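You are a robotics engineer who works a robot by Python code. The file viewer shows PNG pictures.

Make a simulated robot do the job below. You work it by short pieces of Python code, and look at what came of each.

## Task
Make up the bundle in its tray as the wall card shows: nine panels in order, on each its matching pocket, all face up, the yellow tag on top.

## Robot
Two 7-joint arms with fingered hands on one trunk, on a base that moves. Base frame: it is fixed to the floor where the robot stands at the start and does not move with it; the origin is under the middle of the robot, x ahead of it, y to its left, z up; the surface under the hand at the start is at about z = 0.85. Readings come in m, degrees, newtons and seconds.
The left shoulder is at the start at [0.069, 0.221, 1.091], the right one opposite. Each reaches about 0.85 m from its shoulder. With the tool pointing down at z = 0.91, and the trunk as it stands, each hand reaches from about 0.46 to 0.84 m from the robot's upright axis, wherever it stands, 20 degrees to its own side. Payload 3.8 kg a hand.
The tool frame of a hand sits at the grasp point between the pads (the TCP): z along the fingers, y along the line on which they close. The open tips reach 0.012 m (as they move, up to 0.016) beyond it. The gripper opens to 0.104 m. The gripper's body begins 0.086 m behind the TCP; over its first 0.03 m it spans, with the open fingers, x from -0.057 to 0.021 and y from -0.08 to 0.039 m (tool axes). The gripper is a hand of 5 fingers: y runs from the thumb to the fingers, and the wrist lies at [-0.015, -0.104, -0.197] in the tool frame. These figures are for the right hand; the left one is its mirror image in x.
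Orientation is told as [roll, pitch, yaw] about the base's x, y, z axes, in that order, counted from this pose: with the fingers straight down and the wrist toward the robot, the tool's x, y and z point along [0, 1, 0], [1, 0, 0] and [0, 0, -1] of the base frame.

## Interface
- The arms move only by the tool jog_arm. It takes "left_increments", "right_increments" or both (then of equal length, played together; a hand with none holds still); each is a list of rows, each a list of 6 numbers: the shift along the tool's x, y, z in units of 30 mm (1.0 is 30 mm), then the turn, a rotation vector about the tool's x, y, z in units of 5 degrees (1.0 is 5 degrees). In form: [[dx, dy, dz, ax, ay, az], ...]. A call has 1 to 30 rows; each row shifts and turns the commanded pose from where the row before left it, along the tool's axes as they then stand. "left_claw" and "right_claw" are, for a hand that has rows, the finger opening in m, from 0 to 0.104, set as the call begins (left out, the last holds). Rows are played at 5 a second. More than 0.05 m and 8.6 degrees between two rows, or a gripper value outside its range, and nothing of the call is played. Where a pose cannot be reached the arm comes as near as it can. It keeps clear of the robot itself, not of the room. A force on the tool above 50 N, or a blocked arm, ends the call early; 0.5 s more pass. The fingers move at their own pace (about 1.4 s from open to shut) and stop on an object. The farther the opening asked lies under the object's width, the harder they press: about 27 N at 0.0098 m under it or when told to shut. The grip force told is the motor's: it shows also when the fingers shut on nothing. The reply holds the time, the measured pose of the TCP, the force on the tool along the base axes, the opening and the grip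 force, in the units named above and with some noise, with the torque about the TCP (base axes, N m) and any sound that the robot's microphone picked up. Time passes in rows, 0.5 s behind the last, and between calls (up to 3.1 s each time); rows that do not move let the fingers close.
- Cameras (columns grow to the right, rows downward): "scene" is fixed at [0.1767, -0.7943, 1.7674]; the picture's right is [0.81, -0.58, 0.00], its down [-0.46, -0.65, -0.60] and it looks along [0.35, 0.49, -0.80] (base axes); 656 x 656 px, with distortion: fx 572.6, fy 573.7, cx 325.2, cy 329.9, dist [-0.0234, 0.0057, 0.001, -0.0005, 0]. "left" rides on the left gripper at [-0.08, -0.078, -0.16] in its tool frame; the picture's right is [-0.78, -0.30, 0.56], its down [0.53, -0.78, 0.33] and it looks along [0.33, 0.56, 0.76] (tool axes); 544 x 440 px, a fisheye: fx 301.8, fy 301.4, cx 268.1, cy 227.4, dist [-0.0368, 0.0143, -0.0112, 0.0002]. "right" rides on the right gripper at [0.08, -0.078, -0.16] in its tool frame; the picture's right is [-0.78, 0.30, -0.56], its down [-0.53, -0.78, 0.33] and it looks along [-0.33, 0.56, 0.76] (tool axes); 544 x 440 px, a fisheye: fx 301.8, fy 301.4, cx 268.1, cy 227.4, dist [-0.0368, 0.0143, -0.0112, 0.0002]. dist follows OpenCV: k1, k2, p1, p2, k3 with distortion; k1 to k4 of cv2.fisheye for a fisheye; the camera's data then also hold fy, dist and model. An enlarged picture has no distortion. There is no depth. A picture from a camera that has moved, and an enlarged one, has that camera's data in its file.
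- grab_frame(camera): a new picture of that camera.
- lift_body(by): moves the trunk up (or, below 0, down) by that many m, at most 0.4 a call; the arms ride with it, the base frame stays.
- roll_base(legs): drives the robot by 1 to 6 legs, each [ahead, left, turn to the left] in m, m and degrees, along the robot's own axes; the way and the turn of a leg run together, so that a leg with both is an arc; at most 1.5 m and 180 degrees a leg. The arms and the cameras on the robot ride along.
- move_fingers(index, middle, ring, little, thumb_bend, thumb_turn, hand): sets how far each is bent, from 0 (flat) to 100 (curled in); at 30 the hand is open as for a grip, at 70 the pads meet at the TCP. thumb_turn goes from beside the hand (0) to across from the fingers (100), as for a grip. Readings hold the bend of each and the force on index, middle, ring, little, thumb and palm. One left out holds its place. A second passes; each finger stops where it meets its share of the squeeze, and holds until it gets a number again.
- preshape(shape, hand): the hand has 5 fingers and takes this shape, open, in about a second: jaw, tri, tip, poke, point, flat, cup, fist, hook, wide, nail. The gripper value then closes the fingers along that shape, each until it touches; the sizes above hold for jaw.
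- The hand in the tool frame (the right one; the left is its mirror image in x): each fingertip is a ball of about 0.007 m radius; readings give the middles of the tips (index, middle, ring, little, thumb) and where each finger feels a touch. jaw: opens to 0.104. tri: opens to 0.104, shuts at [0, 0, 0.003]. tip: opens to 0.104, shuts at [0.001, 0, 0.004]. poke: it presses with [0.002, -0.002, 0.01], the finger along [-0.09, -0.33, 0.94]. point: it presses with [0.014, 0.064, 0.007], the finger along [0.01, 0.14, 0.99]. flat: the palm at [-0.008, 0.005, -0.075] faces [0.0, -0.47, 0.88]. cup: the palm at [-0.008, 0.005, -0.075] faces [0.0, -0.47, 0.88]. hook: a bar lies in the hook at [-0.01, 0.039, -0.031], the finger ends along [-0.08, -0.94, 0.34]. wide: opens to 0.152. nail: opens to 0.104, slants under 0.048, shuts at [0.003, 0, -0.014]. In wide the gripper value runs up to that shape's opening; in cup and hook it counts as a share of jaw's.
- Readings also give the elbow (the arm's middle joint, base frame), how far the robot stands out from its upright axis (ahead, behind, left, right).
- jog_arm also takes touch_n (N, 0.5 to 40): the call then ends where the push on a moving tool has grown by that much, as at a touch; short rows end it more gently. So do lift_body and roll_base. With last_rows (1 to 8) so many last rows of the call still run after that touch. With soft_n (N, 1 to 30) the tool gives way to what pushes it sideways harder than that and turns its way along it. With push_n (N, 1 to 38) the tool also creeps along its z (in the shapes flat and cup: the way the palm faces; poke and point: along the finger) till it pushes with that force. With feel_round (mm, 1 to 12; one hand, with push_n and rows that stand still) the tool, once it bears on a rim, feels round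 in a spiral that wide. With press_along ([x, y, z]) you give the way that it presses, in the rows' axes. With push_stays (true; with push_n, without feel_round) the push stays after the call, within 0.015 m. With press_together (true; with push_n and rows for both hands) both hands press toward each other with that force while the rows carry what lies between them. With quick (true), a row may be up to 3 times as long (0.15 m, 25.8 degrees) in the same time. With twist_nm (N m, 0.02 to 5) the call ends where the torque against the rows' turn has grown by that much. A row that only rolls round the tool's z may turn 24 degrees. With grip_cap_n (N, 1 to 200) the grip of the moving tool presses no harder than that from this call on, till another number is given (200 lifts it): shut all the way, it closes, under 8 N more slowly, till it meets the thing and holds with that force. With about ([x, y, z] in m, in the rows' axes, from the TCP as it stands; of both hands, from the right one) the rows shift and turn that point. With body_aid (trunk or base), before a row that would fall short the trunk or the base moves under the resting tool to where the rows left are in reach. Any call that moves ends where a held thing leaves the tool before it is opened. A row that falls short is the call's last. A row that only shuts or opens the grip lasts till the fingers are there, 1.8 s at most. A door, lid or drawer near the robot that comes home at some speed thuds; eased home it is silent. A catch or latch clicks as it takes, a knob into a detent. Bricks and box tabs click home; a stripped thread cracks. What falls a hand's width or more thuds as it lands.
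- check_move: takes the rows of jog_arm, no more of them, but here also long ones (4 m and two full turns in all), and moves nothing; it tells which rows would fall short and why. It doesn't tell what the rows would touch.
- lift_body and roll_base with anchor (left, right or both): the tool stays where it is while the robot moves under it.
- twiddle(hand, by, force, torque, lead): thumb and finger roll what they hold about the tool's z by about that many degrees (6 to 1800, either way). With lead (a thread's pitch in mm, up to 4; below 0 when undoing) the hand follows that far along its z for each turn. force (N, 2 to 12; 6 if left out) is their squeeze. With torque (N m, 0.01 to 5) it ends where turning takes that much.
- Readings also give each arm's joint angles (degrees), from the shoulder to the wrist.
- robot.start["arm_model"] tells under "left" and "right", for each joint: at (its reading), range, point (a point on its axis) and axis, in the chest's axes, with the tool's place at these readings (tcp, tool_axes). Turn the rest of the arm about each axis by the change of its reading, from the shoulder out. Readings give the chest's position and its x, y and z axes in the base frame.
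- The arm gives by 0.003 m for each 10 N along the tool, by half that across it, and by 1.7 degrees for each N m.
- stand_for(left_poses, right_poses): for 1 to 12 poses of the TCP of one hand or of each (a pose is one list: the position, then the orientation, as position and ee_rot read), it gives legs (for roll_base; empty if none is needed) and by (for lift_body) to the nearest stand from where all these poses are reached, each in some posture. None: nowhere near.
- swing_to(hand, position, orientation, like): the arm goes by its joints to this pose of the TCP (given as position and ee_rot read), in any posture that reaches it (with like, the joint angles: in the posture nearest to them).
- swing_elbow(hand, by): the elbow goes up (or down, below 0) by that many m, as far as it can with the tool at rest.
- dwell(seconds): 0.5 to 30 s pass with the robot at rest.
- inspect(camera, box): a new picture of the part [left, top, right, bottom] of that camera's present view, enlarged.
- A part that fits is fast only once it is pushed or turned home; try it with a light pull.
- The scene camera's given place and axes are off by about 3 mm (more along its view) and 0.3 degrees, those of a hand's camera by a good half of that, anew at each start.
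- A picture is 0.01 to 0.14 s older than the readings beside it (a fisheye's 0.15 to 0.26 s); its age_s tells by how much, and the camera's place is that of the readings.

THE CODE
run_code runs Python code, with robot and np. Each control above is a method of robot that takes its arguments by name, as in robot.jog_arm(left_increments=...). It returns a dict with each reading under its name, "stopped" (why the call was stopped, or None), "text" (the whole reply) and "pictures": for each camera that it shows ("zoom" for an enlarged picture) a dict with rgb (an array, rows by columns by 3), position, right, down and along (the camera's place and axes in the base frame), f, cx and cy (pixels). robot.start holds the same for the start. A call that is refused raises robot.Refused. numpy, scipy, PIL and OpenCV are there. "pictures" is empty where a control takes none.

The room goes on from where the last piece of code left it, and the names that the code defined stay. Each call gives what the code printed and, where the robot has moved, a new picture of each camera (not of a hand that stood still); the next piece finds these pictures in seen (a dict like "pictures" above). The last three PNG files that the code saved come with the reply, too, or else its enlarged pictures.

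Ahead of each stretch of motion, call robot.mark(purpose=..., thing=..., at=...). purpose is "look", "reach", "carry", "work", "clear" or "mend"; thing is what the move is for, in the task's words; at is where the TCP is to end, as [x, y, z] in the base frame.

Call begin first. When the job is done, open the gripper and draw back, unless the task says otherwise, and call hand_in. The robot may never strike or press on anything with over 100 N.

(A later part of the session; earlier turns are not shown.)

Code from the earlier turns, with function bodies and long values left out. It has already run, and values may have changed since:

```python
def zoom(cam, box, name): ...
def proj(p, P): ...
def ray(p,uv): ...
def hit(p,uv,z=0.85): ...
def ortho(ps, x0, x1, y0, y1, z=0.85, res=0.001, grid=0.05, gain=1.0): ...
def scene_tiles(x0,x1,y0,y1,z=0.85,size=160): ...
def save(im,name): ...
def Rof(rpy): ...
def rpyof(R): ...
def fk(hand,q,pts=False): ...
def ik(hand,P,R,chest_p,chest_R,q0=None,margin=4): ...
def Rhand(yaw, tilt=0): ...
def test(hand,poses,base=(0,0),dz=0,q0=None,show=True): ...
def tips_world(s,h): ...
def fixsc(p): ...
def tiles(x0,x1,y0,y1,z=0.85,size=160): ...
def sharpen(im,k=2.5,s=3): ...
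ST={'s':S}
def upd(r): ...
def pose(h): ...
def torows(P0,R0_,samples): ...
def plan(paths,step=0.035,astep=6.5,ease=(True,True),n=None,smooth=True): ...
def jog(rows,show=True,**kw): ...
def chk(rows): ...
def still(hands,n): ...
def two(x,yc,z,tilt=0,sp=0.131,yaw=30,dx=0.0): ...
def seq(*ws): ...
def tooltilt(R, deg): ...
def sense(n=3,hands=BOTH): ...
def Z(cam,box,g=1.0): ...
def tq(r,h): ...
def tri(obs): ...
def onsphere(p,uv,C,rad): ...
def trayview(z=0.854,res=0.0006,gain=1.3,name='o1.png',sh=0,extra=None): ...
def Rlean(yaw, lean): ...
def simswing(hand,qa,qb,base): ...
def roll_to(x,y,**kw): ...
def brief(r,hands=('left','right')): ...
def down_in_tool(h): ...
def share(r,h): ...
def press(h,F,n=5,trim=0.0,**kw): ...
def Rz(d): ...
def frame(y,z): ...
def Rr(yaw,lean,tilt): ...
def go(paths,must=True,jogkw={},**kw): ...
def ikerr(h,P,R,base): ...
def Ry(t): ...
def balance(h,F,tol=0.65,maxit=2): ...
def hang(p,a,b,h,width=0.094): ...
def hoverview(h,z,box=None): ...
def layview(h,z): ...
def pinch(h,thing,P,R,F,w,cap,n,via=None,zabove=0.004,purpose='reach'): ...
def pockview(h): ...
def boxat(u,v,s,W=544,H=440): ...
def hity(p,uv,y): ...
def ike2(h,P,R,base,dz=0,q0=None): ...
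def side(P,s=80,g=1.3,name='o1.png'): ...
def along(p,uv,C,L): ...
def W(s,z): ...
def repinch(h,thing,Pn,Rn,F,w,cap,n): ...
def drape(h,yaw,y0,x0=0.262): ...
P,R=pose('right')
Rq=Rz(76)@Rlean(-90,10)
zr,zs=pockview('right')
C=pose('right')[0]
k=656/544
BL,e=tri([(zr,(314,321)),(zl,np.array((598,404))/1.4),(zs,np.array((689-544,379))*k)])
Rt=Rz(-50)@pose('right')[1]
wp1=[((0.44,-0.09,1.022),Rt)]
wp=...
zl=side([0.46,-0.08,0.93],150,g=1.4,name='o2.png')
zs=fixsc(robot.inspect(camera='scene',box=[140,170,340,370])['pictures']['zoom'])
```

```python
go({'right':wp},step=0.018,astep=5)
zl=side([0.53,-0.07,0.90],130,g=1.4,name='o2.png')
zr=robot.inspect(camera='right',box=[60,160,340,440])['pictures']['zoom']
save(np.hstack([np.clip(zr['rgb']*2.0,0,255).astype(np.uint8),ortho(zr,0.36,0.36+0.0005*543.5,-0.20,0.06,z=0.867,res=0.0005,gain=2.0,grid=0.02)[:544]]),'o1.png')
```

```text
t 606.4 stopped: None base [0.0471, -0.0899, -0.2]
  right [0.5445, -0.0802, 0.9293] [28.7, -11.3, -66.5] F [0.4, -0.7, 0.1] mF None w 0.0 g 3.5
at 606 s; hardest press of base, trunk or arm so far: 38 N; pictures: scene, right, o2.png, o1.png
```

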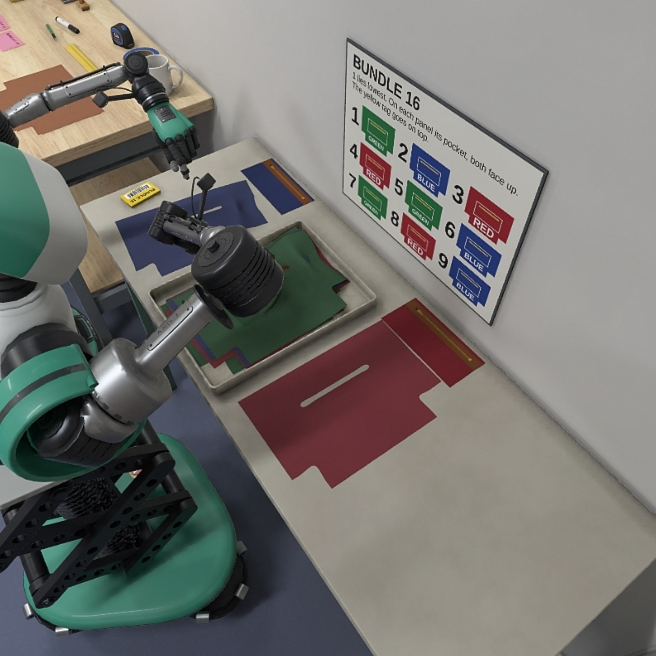

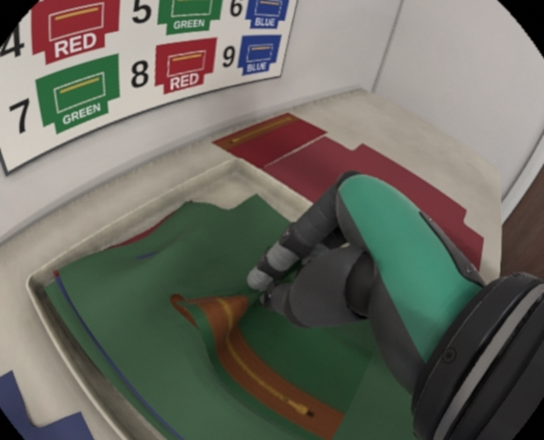

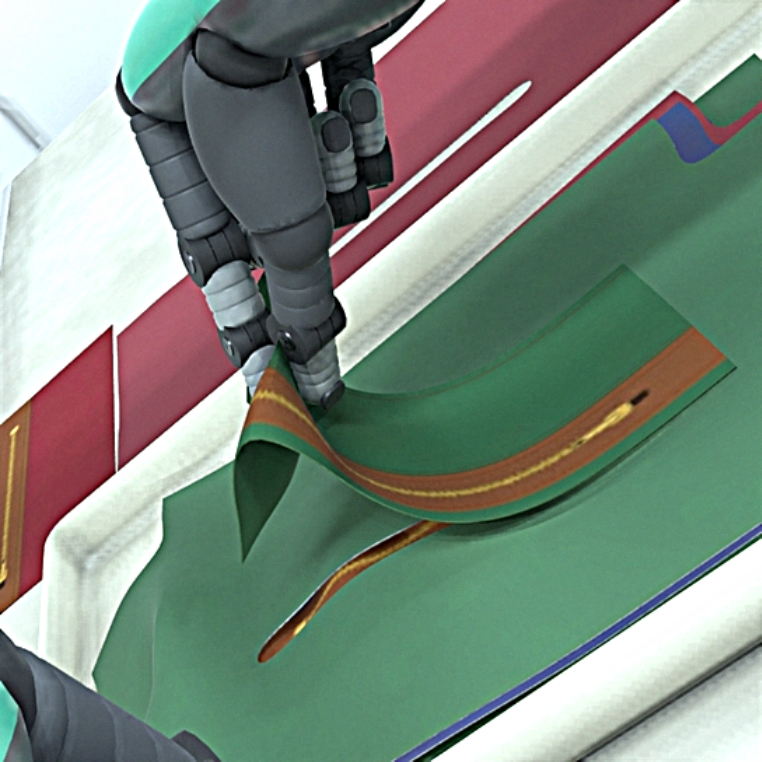

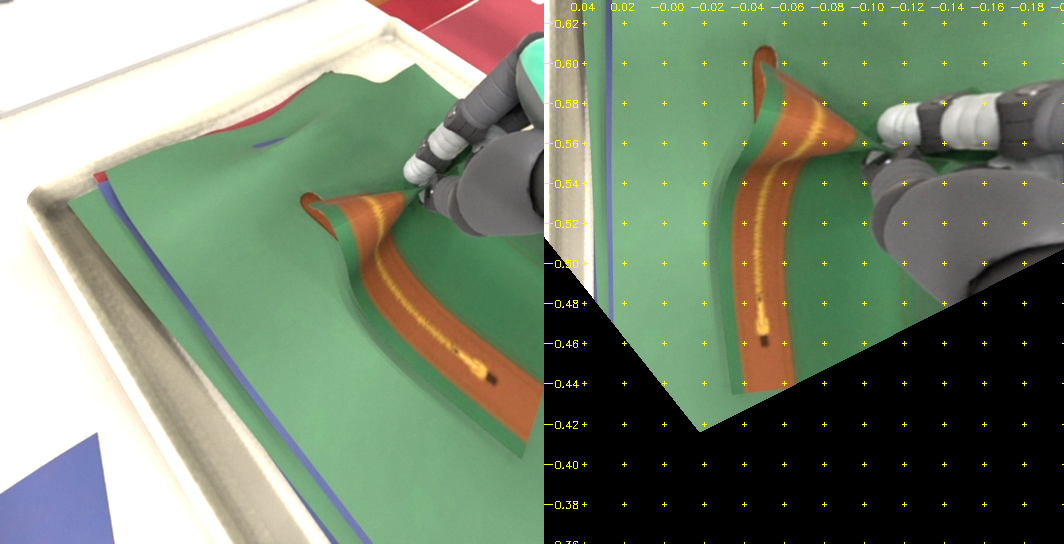

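```python
go({'right':[((0.551,-0.079,0.907),Ry(20)@Rt),((0.551,-0.079,0.895),Ry(14)@Rt),((0.553,-0.079,0.888),Ry(6)@Rt)]},step=0.011,astep=5)
robot.mark(purpose='clear',thing='green pocket 7',at=[0.565,-0.08,0.935])
P,R=pose('right')
jog(plan({'right':[(P+[0.003,0,0.002],R),(P+[0.008,0,0.012],R)]},n=4),right_claw=0.038)
go({'right':[((0.562,-0.079,0.925),Ry(2)@Rz(-6)@Rt),((0.565,-0.078,0.938),Rlean(-88,6))]},step=0.02,astep=6)
zl=side([0.55,-0.07,0.90],130,g=1.4,name='o2.png')
zr=robot.inspect(camera='right',box=[60,160,340,440])['pictures']['zoom']
save(np.hstack([np.clip(zr['rgb']*2.0,0,255).astype(np.uint8),ortho(zr,0.40,0.40+0.0005*543.5,-0.20,0.06,z=0.89,res=0.0005,gain=2.0,grid=0.02)[:544]]),'o1.png')
```

```text
t 608.1 stopped: None base [0.0471, -0.09, -0.2]
  right [0.5551, -0.0783, 0.8863] [15.8, -5.7, -64.8] F [-1.6, -0.5, 0.8] mF None w 0.0 g 3.7
t 609.4 stopped: None base [0.0471, -0.09, -0.2]
  right [0.5623, -0.0786, 0.8994] [16.1, -5.6, -64.8] F [0.7, 0.1, 0.6] mF None w 0.0386 g 0.0
t 611.2 stopped: None base [0.0471, -0.09, -0.2]
  right [0.5654, -0.0781, 0.9365] [5.8, 0.0, -87.8] F [-0.6, -0.5, 0.3] mF None w 0.0387 g 0.1
at 611 s; hardest press of base, trunk or arm so far: 38 N; pictures: scene, right, o2.png, o1.png
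```

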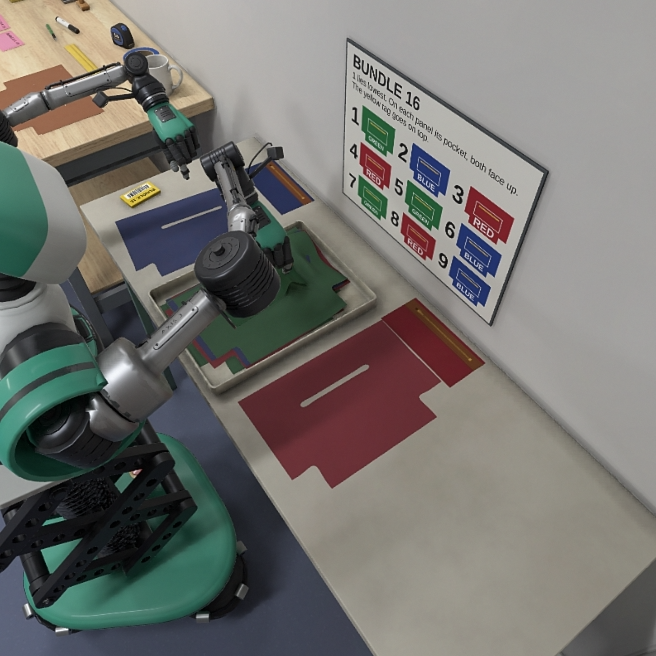

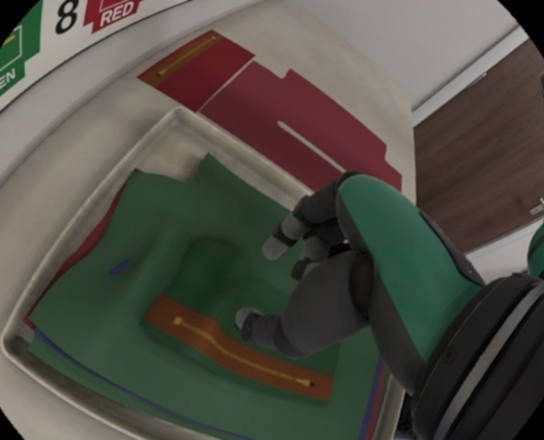

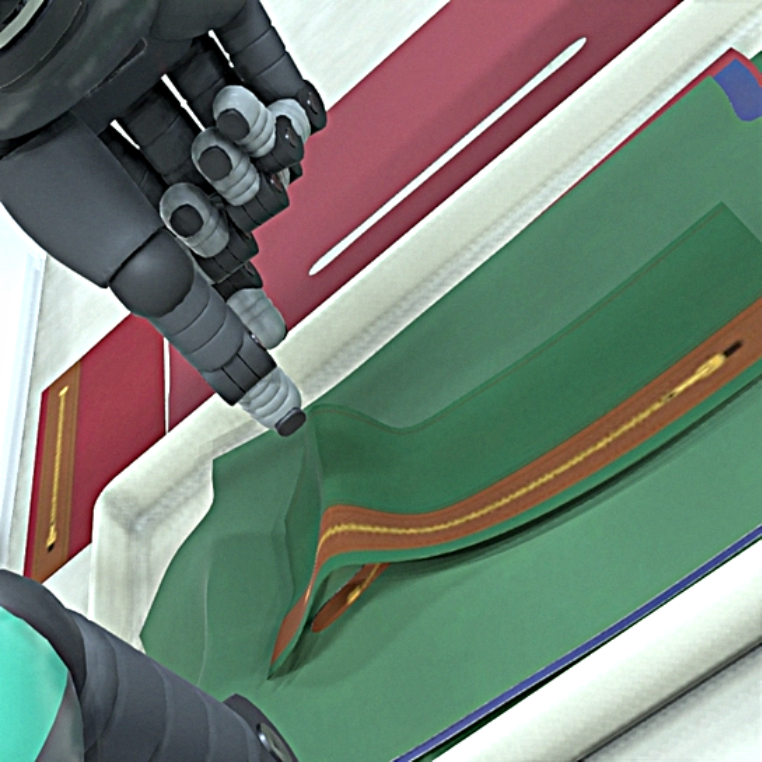

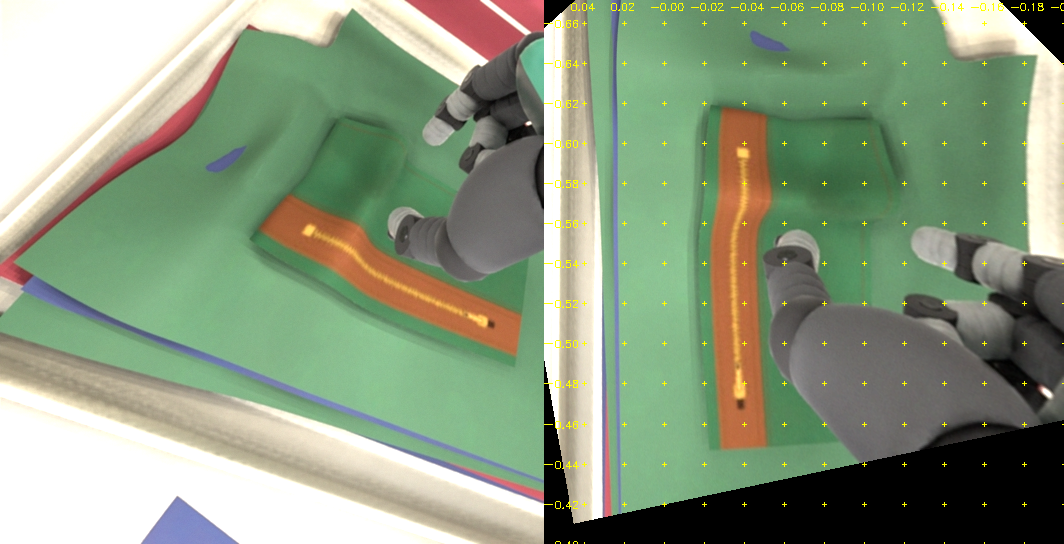

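```python
T=tiles(0.31,0.81,-0.54,-0.22,size=120)
save(sharpen(ortho(T,0.31,0.81,-0.54,-0.22,z=0.852,res=0.0006,gain=1.7,grid=0.02),1),'o2.png')
robot.mark(purpose='work',thing='ridge in green pocket 7',at=[0.576,-0.07,0.88])
Rf=Rlean(-89,4)
go({'right':[((0.576,-0.071,0.92),Rf),((0.576,-0.071,0.88),Rf)]},step=0.014)
zl=side([0.55,-0.07,0.90],130,g=1.4,name='o1.png')
```

```text
t 613.1 stopped: None base [0.0471, -0.09, -0.2]
  right [0.5745, -0.0708, 0.8816] [4.2, -0.2, -89.0] F [0.1, 0.0, 0.5] mF None w 0.0387 g 0.0
at 613 s; hardest press of base, trunk or arm so far: 38 N; pictures: scene, right, o2.png, o1.png
```

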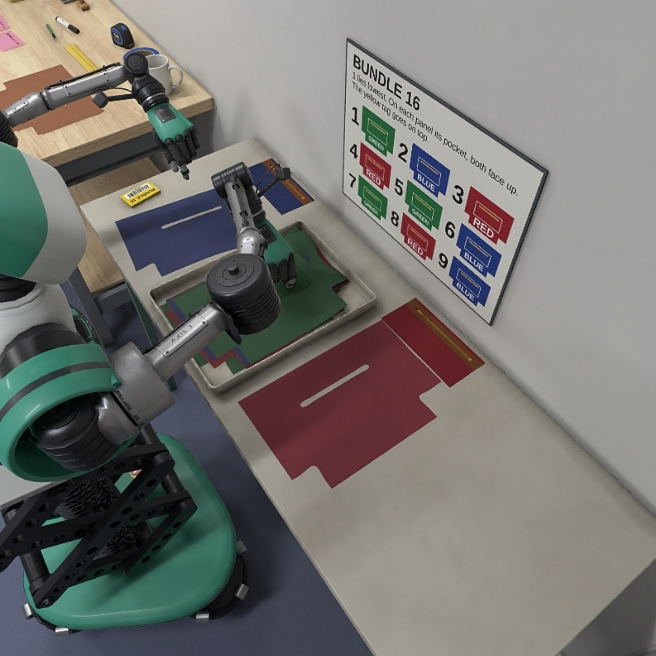

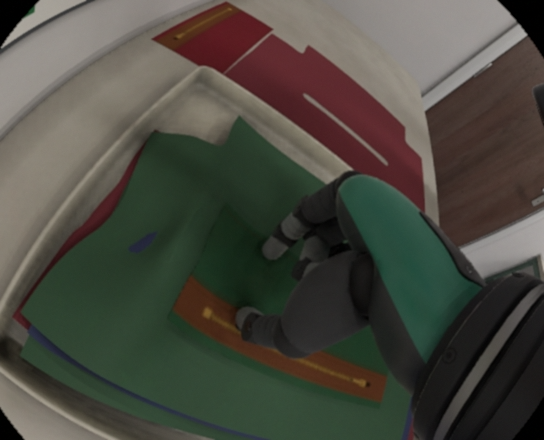

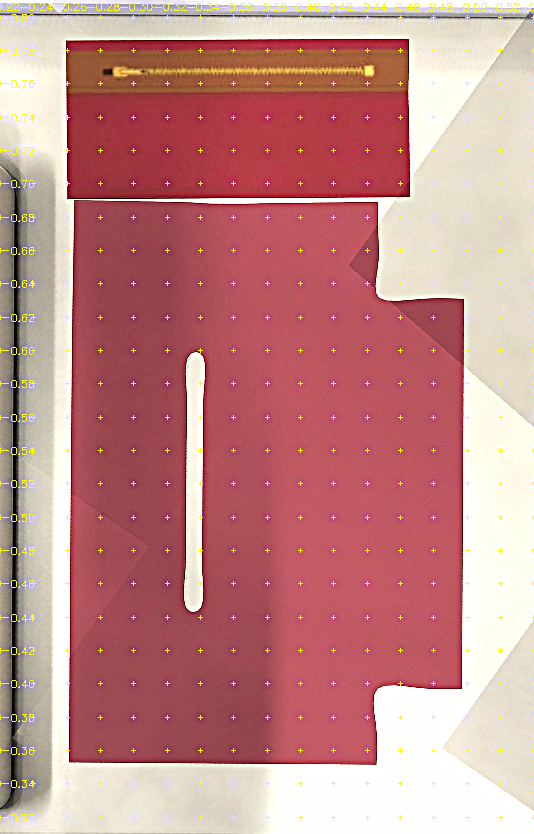

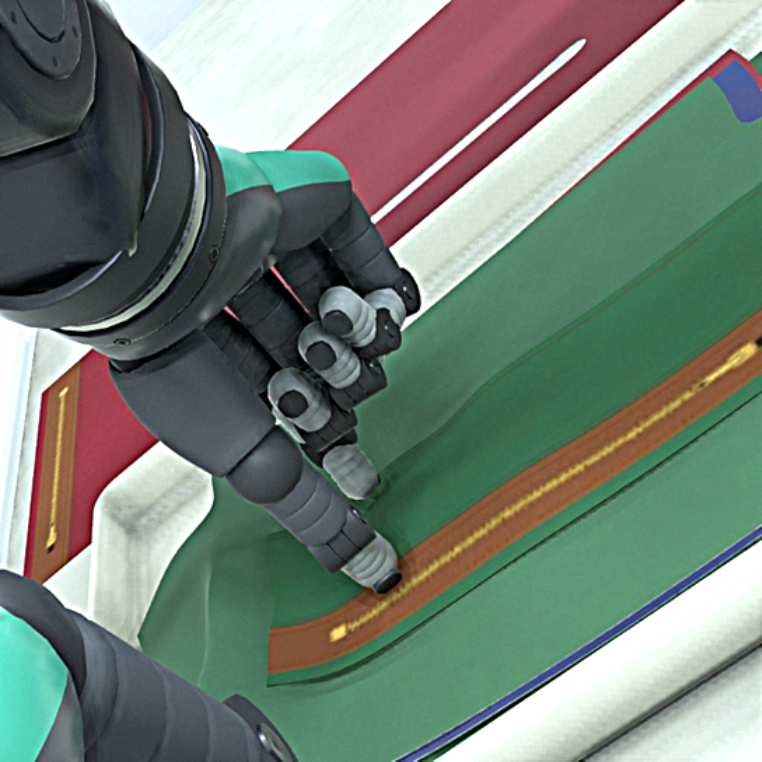

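```python
Rr8=tooltilt(Rhand(0),0.2)
pinch('right','red panel 8',(0.643,-0.374,0.8615),Rr8,4.5,0.052,6.5,12,via=[((0.577,-0.075,0.925),Rf),((0.60,-0.21,0.965),Rhand(-48)),((0.637,-0.365,0.93),Rhand(-4))])
save(sharpen(Z('right',[150,150,370,370],2.0),1),'o1.png')
save(Z('scene',[190,190,390,390],1.6),'o2.png')
```

```text
t 617.0 stopped: None base [0.0472, -0.09, -0.2]
  right [0.6432, -0.3737, 0.8649] [0.1, 0.8, 0.1] F [0.3, 0.3, 0.2] mF None w 0.0515 g 0.2
t 618.4 stopped: None base [0.0471, -0.09, -0.2]
  right [0.6437, -0.3737, 0.8618] [0.1, 0.0, 0.0] F [-0.8, -0.4, 4.4] mF [-0.26, -0.27, 3.17] w 0.0506 g 0.0
     right Fz 4.4 tau 0.160 index-thumb 4.9 N  tilt -0.00  tips [0.0, 0.0328, 0.0041] [0.0, -0.0346, 0.003]
t 619.4 stopped: None base [0.0471, -0.09, -0.2]
  right [0.6439, -0.3738, 0.8618] [0.2, 0.0, 0.0] F [-0.9, 0.0, 4.1] mF [-0.22, 0.25, 4.57] w 0.0508 g 0.0
     right Fz 4.1 tau 0.130 index-thumb 4.0 N  tilt -0.00  tips [0.0, 0.0328, 0.0041] [0.0, -0.0346, 0.003]
t 620.5 stopped: None base [0.0472, -0.09, -0.2]
  right [0.6436, -0.3734, 0.862] [0.2, 0.0, 0.0] F [0.0, 0.1, 5.0] mF [0.49, -0.28, 4.99] w 0.0524 g 0.0
     right Fz 5.0 tau -0.190 index-thumb -5.8 N  tilt -0.00  tips [0.0013, 0.0351, 0.0041] [0.0005, -0.0326, 0.0032]
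t 623.5 stopped: None base [0.0471, -0.09, -0.2]
  right [0.6434, -0.374, 0.8618] [0.2, 0.0, -0.1] F [-0.9, 0.2, 4.7] mF [0.08, -0.15, 4.7] w 0.0028 g 6.7
     right Fz 4.7 tau -0.060 index-thumb -3.5 N  tilt -0.00  tips [0.0029, 0.0009, 0.0039] [0.0008, -0.0148, 0.0027]
at 623 s; hardest press of base, trunk or arm so far: 38 N; pictures: scene, right, o1.png, o2.png
```

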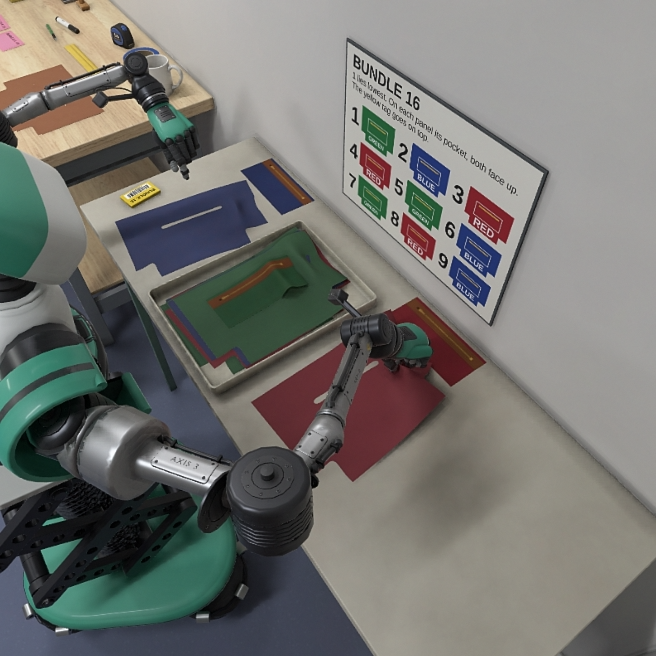

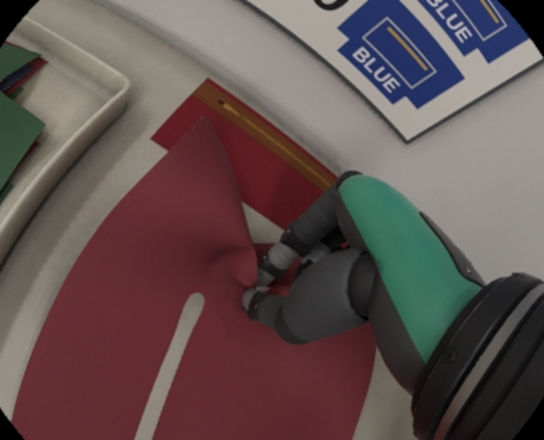

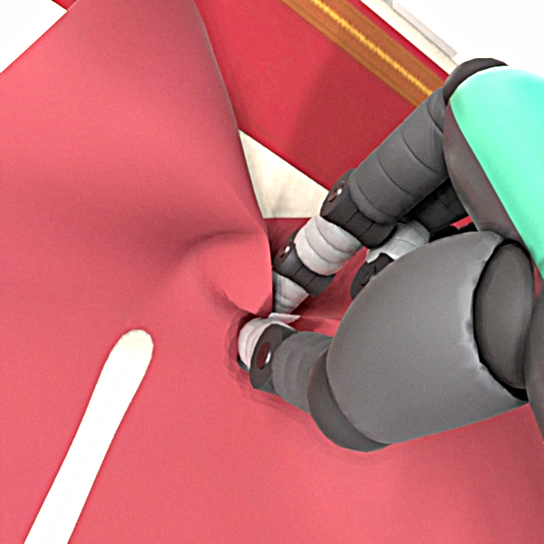

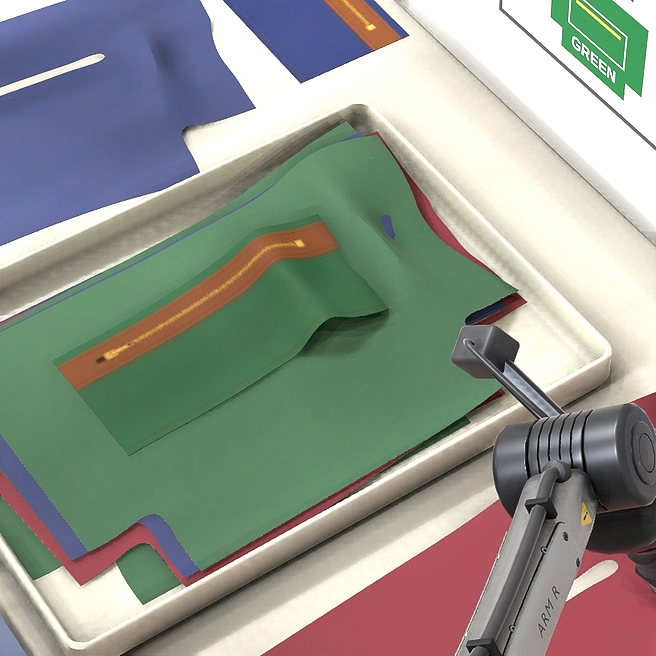

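```python
robot.mark(purpose='carry',thing='red panel 8',at=[0.62,-0.08,0.92])
P,R=pose('right')
wp=[(P+[-0.01,0,0.065],Rhand(0)),(P+[-0.06,0,0.165],Rhand(0)),(P+[-0.14,0,0.265],Rhand(0)),((0.455,-0.36,1.195),Rhand(0)),((0.40,-0.22,1.205),Rhand(-3,-5)),((0.35,-0.082,1.19),Rhand(-6,-10))]
go({'right':wp},step=0.033)
zl=side([0.36,-0.08,0.96],200,g=1.4,name='o2.png')
zr=robot.inspect(camera='right',box=[40,140,340,440])['pictures']['zoom']; save(sharpen(np.clip(zr['rgb']*2.0,0,255).astype(np.uint8),1),'o1.png')
zs=fixsc(robot.inspect(camera='scene',box=[100,160,330,390])['pictures']['zoom']); save(np.clip(zs['rgb']*1.7,0,255).astype(np.uint8),'o3.png')
print(ST['s']['right_fingertips'][0],ST['s']['right_fingertips'][4])
```

```text
t 628.6 stopped: None base [0.0471, -0.09, -0.2]
  right [0.351, -0.0818, 1.1896] [-1.2, 9.8, -6.0] F [0.8, -0.5, 1.1] mF None w 0.0028 g 6.2
[0.0029, 0.0009, 0.0039] [0.0003, -0.0134, 0.0024]
at 630 s; hardest press of base, trunk or arm so far: 38 N; pictures: scene, right, o2.png, o1.png, o3.png
```

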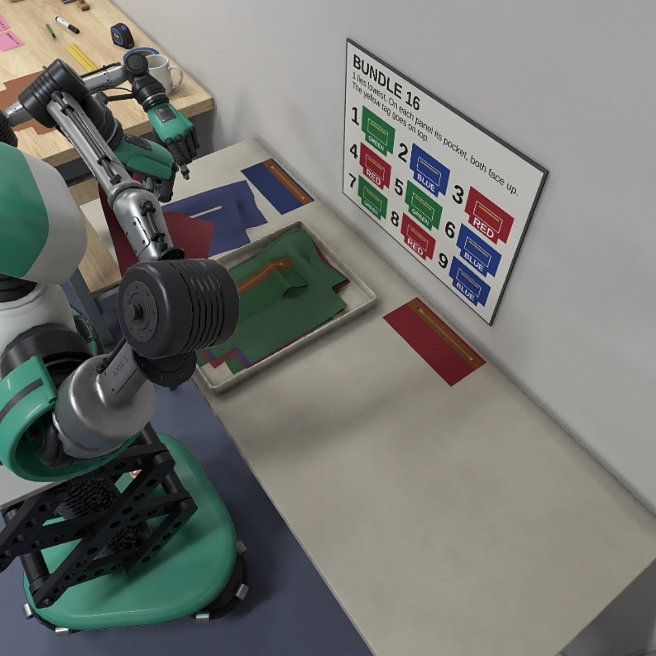

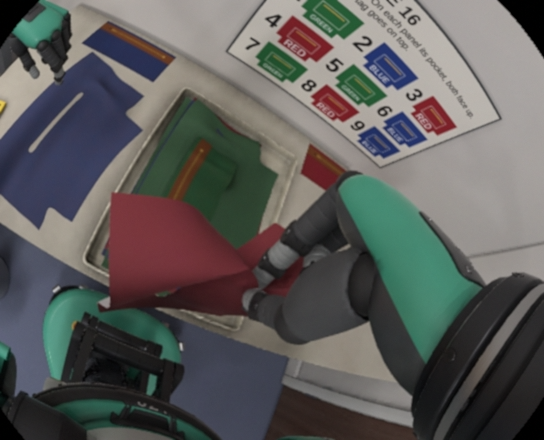

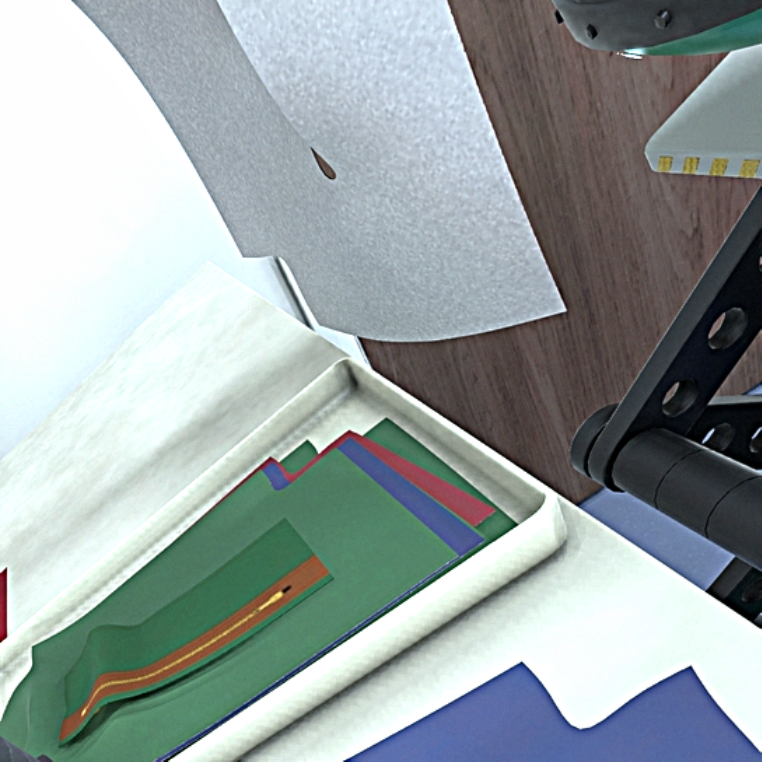

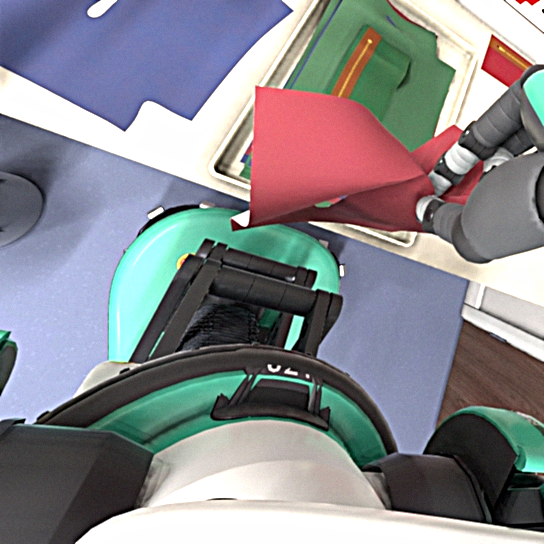

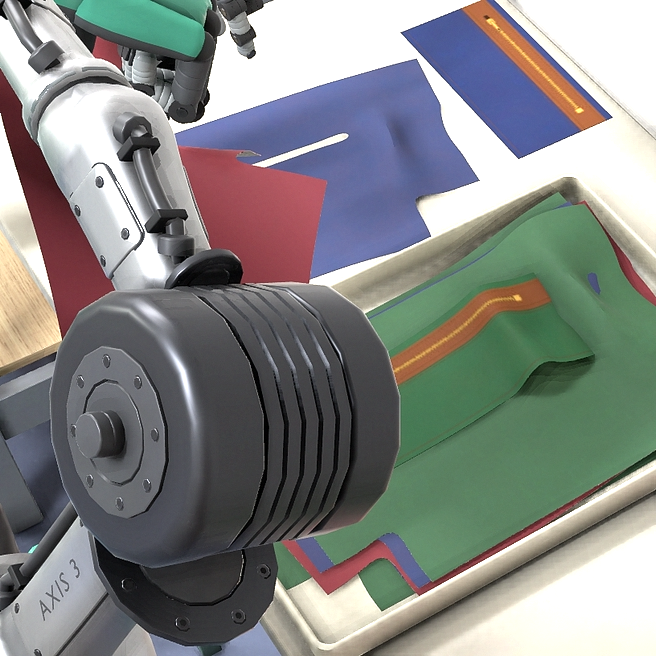

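```python
C=pose('right')[0]
NL,e=tri([(zl,np.array((566,311))/1.4),(zr,(233,230))]); print('NL',np.round(NL,3),round(e,4),np.round(NL-C,3))
for X in along(zl,np.array((320,325))/1.4,NL,0.178): print('NR',np.round(X,3),np.round(X-C,3),'turned %.1f'%np.degrees(np.arctan2(X[0]-NL[0],NL[1]-X[1])))
for x0,tl,yaw in [(0.305,-24,-24),(0.31,-24,-24),(0.32,-24,-24),(0.305,-24,-18),(0.31,-28,-24)]:
    print(x0,tl,yaw,chk(plan({'right':[((x0,-0.08,1.18),Rhand(yaw,tl)),((x0,-0.08,1.115),Rhand(yaw,tl)),((0.35,-0.08,1.095),Rhand(yaw,-16)),((0.415,-0.08,1.09),Rhand(yaw,-8))]},step=0.025))[:140])
```

```text
NL [ 0.28 -0.    0.92] 0.0014 [-0.071  0.082 -0.27 ]
NR [0.389 0.098 1.021] [ 0.038  0.179 -0.168] turned 131.8
NR [ 0.343 -0.166  0.93 ] [-0.008 -0.084 -0.26 ] turned 20.7
0.305 -24 -24 every row is in reach
right fingertips at the last pose, as now bent (base frame): [[0.416, -0.078, 1.085], [0.417, -0.087, 1.146], [0.409, 
0.31 -24 -24 every row is in reach
right fingertips at the last pose, as now bent (base frame): [[0.416, -0.077, 1.085], [0.417, -0.087, 1.147], [0.409, 
0.32 -24 -24 every row is in reach
right fingertips at the last pose, as now bent (base frame): [[0.416, -0.078, 1.085], [0.417, -0.087, 1.147], [0.409, 
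0.305 -24 -18 every row is in reach
right fingertips at the last pose, as now bent (base frame): [[0.416, -0.078, 1.085], [0.418, -0.088, 1.146], [0.411, 
0.31 -28 -24 every row is in reach
right fingertips at the last pose, as now bent (base frame): [[0.416, -0.077, 1.085], [0.417, -0.087, 1.146], [0.409,
at 631 s; hardest press of base, trunk or arm so far: 38 N; pictures: scene
```

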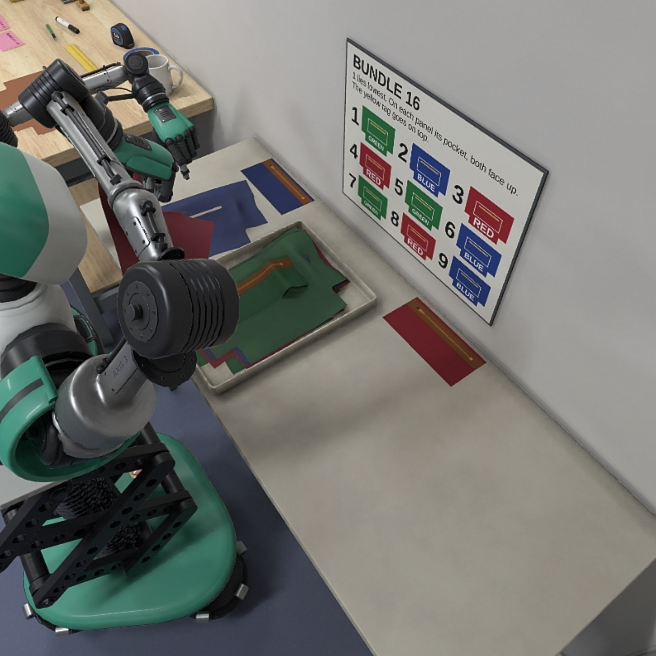

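```python
y0=-0.075
wp=[((0.306,y0,1.175),Rhand(-24,-23)),((0.304,y0,1.11),Rhand(-24,-24)),((0.348,y0,1.092),Rhand(-24,-16)),((0.405,y0,1.087),Rhand(-24,-9)),((0.45,y0,1.072),Rhand(-22,-5)),((0.487,y0,1.047),Rhand(-20,-2)),((0.522,y0,1.014),Rhand(-18,0))]
go({'right':wp},step=0.026)
layview('right',0.868)
zl=side([0.42,-0.08,0.92],160,g=1.3,name='o2.png')
```

```text
t 635.1 stopped: None base [0.0471, -0.09, -0.2]
  right [0.5224, -0.0749, 1.011] [0.1, 0.3, -18.3] F [-0.5, 0.4, -0.3] mF None w 0.0028 g 6.9
at 635 s; hardest press of base, trunk or arm so far: 38 N; pictures: scene, right, o1.png, o2.png
```

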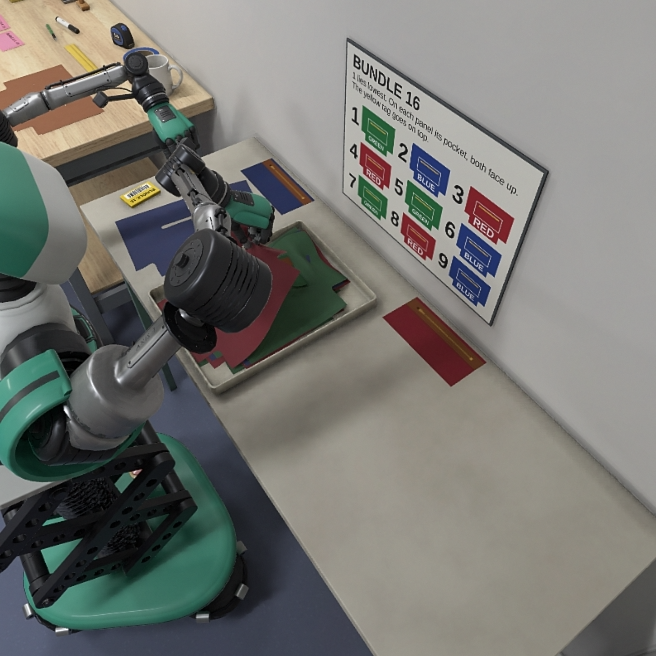

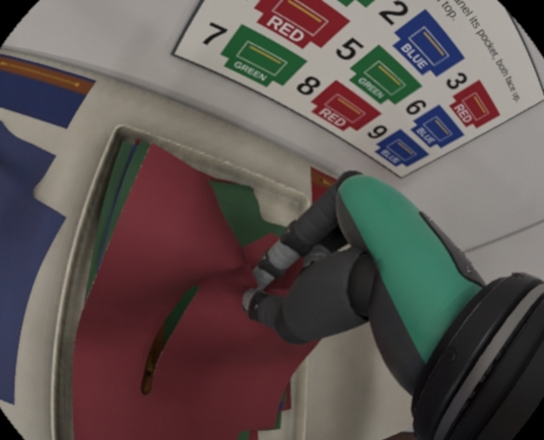

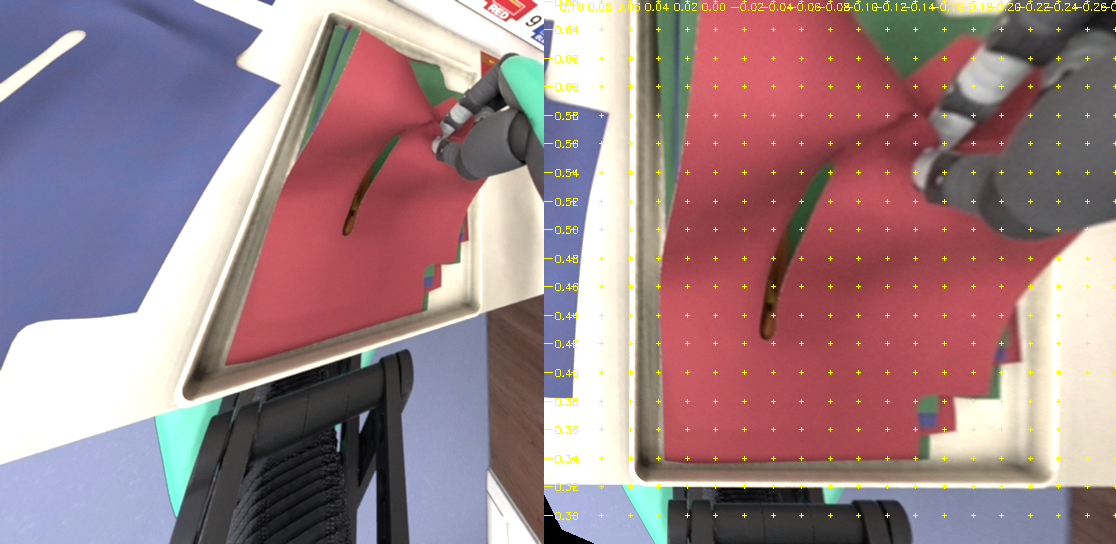

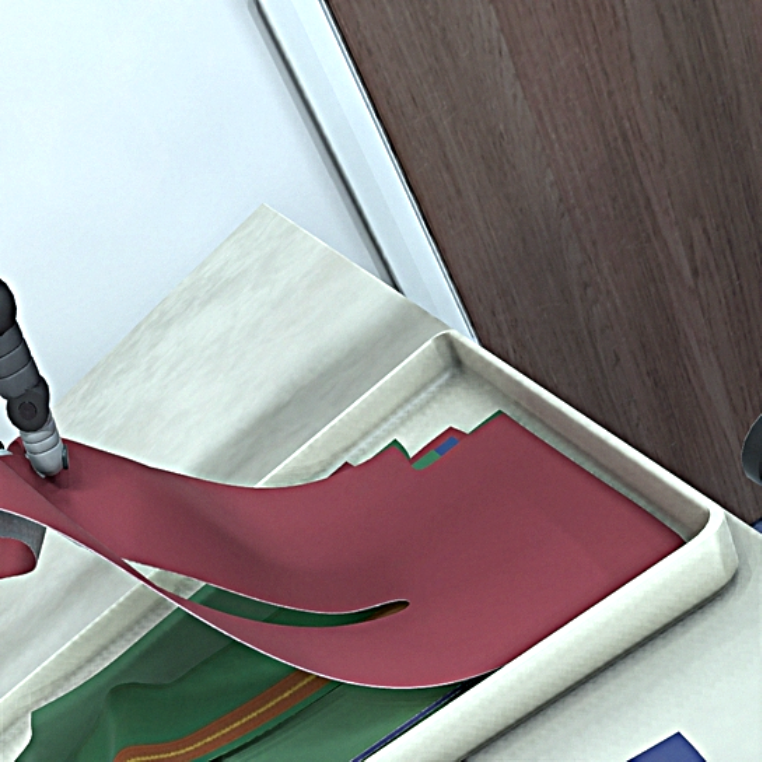

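```python
go({'right':[((0.553,-0.081,0.99),Rhand(-14,2)),((0.585,-0.084,0.956),Rhand(-10,8)),((0.607,-0.085,0.926),Rhand(-8,16))]},step=0.02)
zl=side([0.56,-0.08,0.91],160,g=1.3,name='o2.png')
save(Z('scene',[220,190,380,350],1.7),'o1.png')
```

```text
t 637.4 stopped: None base [0.0471, -0.09, -0.2]
  right [0.6063, -0.0834, 0.9272] [2.1, -15.8, -8.1] F [-0.1, -0.5, -0.7] mF None w 0.0028 g 6.8
at 637 s; hardest press of base, trunk or arm so far: 38 N; pictures: scene, right, o2.png, o1.png
```

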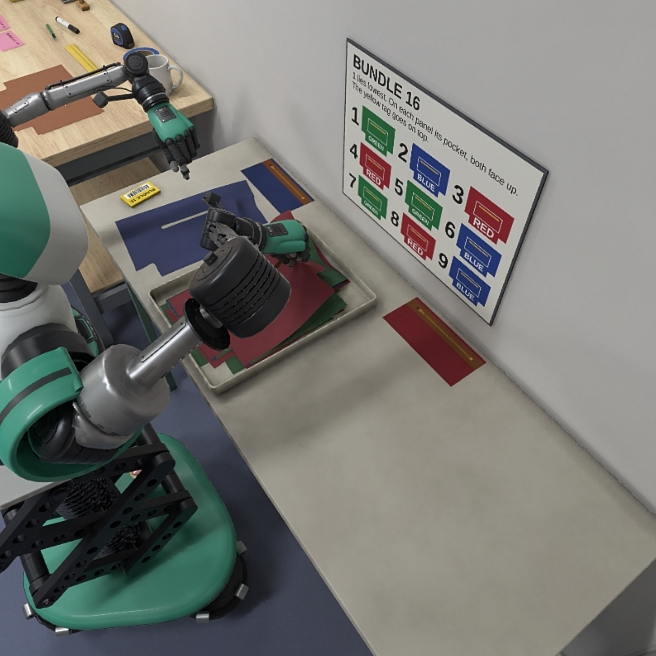

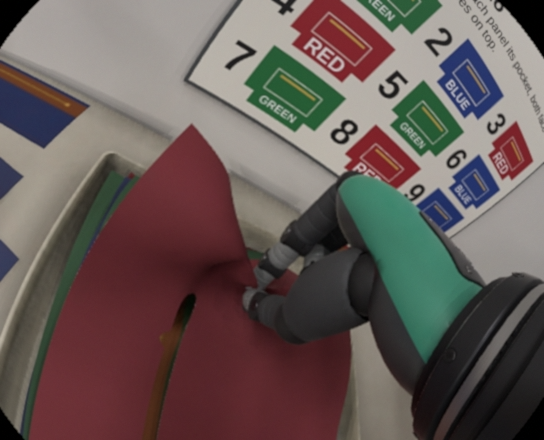

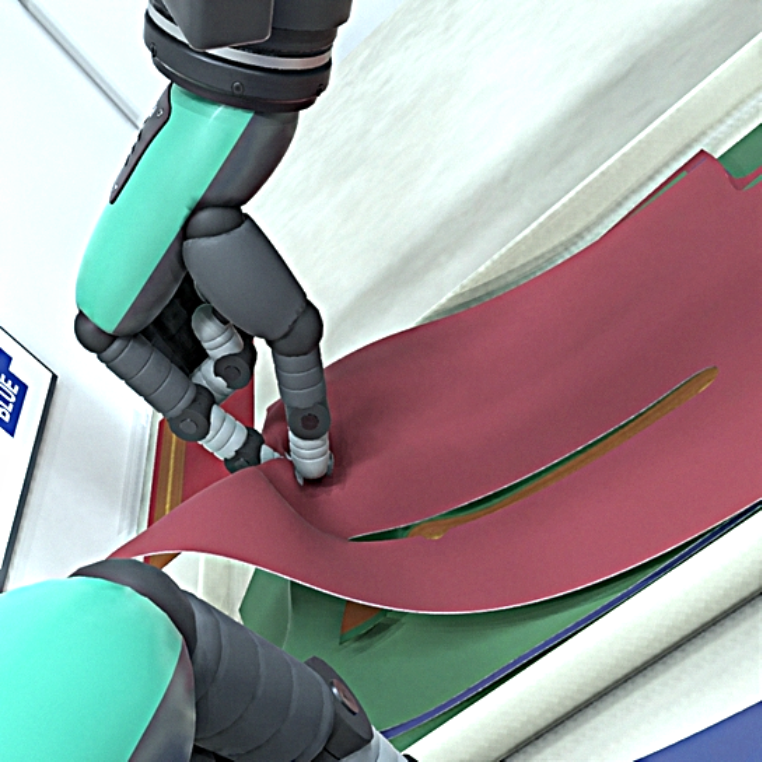

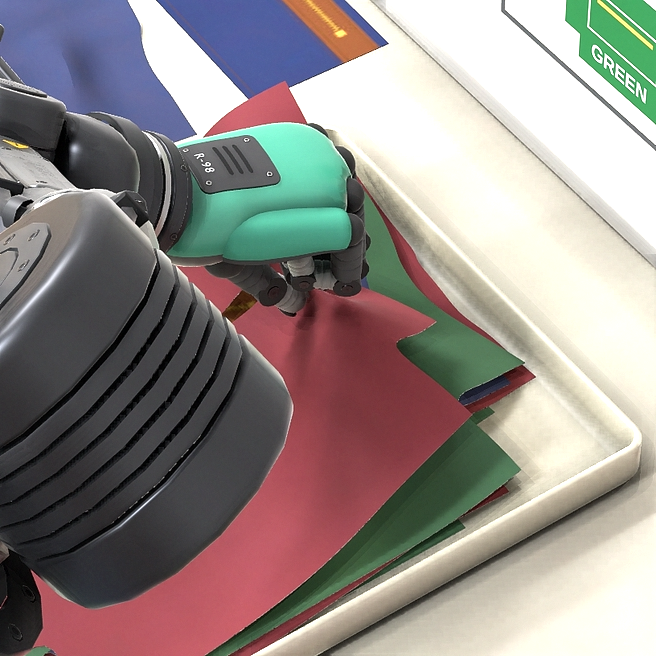

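```python
go({'right':[((0.613,-0.085,0.908),Rhand(-7,14)),((0.616,-0.085,0.897),Rhand(-6,6))]},step=0.011,astep=6)
robot.mark(purpose='clear',thing='red panel 8',at=[0.65,-0.2,0.975])
P,R=pose('right')
jog(plan({'right':[(P+[0.01,0,-0.002],Rhand(-6,3)),(P+[0.02,0,-0.002],Rhand(-6,0))]},n=5),right_claw=0.052)
Pp=np.array([0.731,-0.4195,0.8615]); Rp=tooltilt(Rlean(-90,15),0.1)
robot.mark(purpose='reach',thing='red pocket 8',at=[float(v) for v in Pp])
P,R=pose('right')
go({'right':[(P+[0,0,0.045],R),((0.65,-0.20,0.975),Rlean(-38,6)),((0.705,-0.37,0.95),Rlean(-80,15)),(Pp+[-0.004,0,0.035],Rp)]},step=0.044,astep=7.8)
trayview(z=0.875,gain=1.5,name='o1.png')
zr=robot.inspect(camera='right',box=[120,120,400,400])['pictures']['zoom']
save(ortho(zr,0.66,0.66+0.0003*543.5,-0.51,-0.33,z=0.852,res=0.0003,gain=2.0,grid=0.02),'o3.png')
save(Z('scene',[370,200,500,330],1.3),'o2.png')
```

```text
t 639.0 stopped: None base [0.0471, -0.09, -0.2]
  right [0.6155, -0.0874, 0.8985] [0.6, -6.4, -6.0] F [-0.6, -0.1, -0.2] mF None w 0.0028 g 6.5
t 640.5 stopped: None base [0.0471, -0.09, -0.2]
  right [0.6353, -0.0871, 0.8957] [0.1, 0.4, -6.0] F [-0.1, -0.4, 0.7] mF None w 0.0514 g 0.0
t 644.1 stopped: None base [0.0471, -0.09, -0.2]
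  right [0.7277, -0.4203, 0.8966] [15.2, 0.0, -90.0] F [-0.1, -0.1, 0.2] mF None w 0.0514 g 0.0
at 644 s; hardest press of base, trunk or arm so far: 38 N; pictures: scene, right, o1.png, o3.png, o2.png
```

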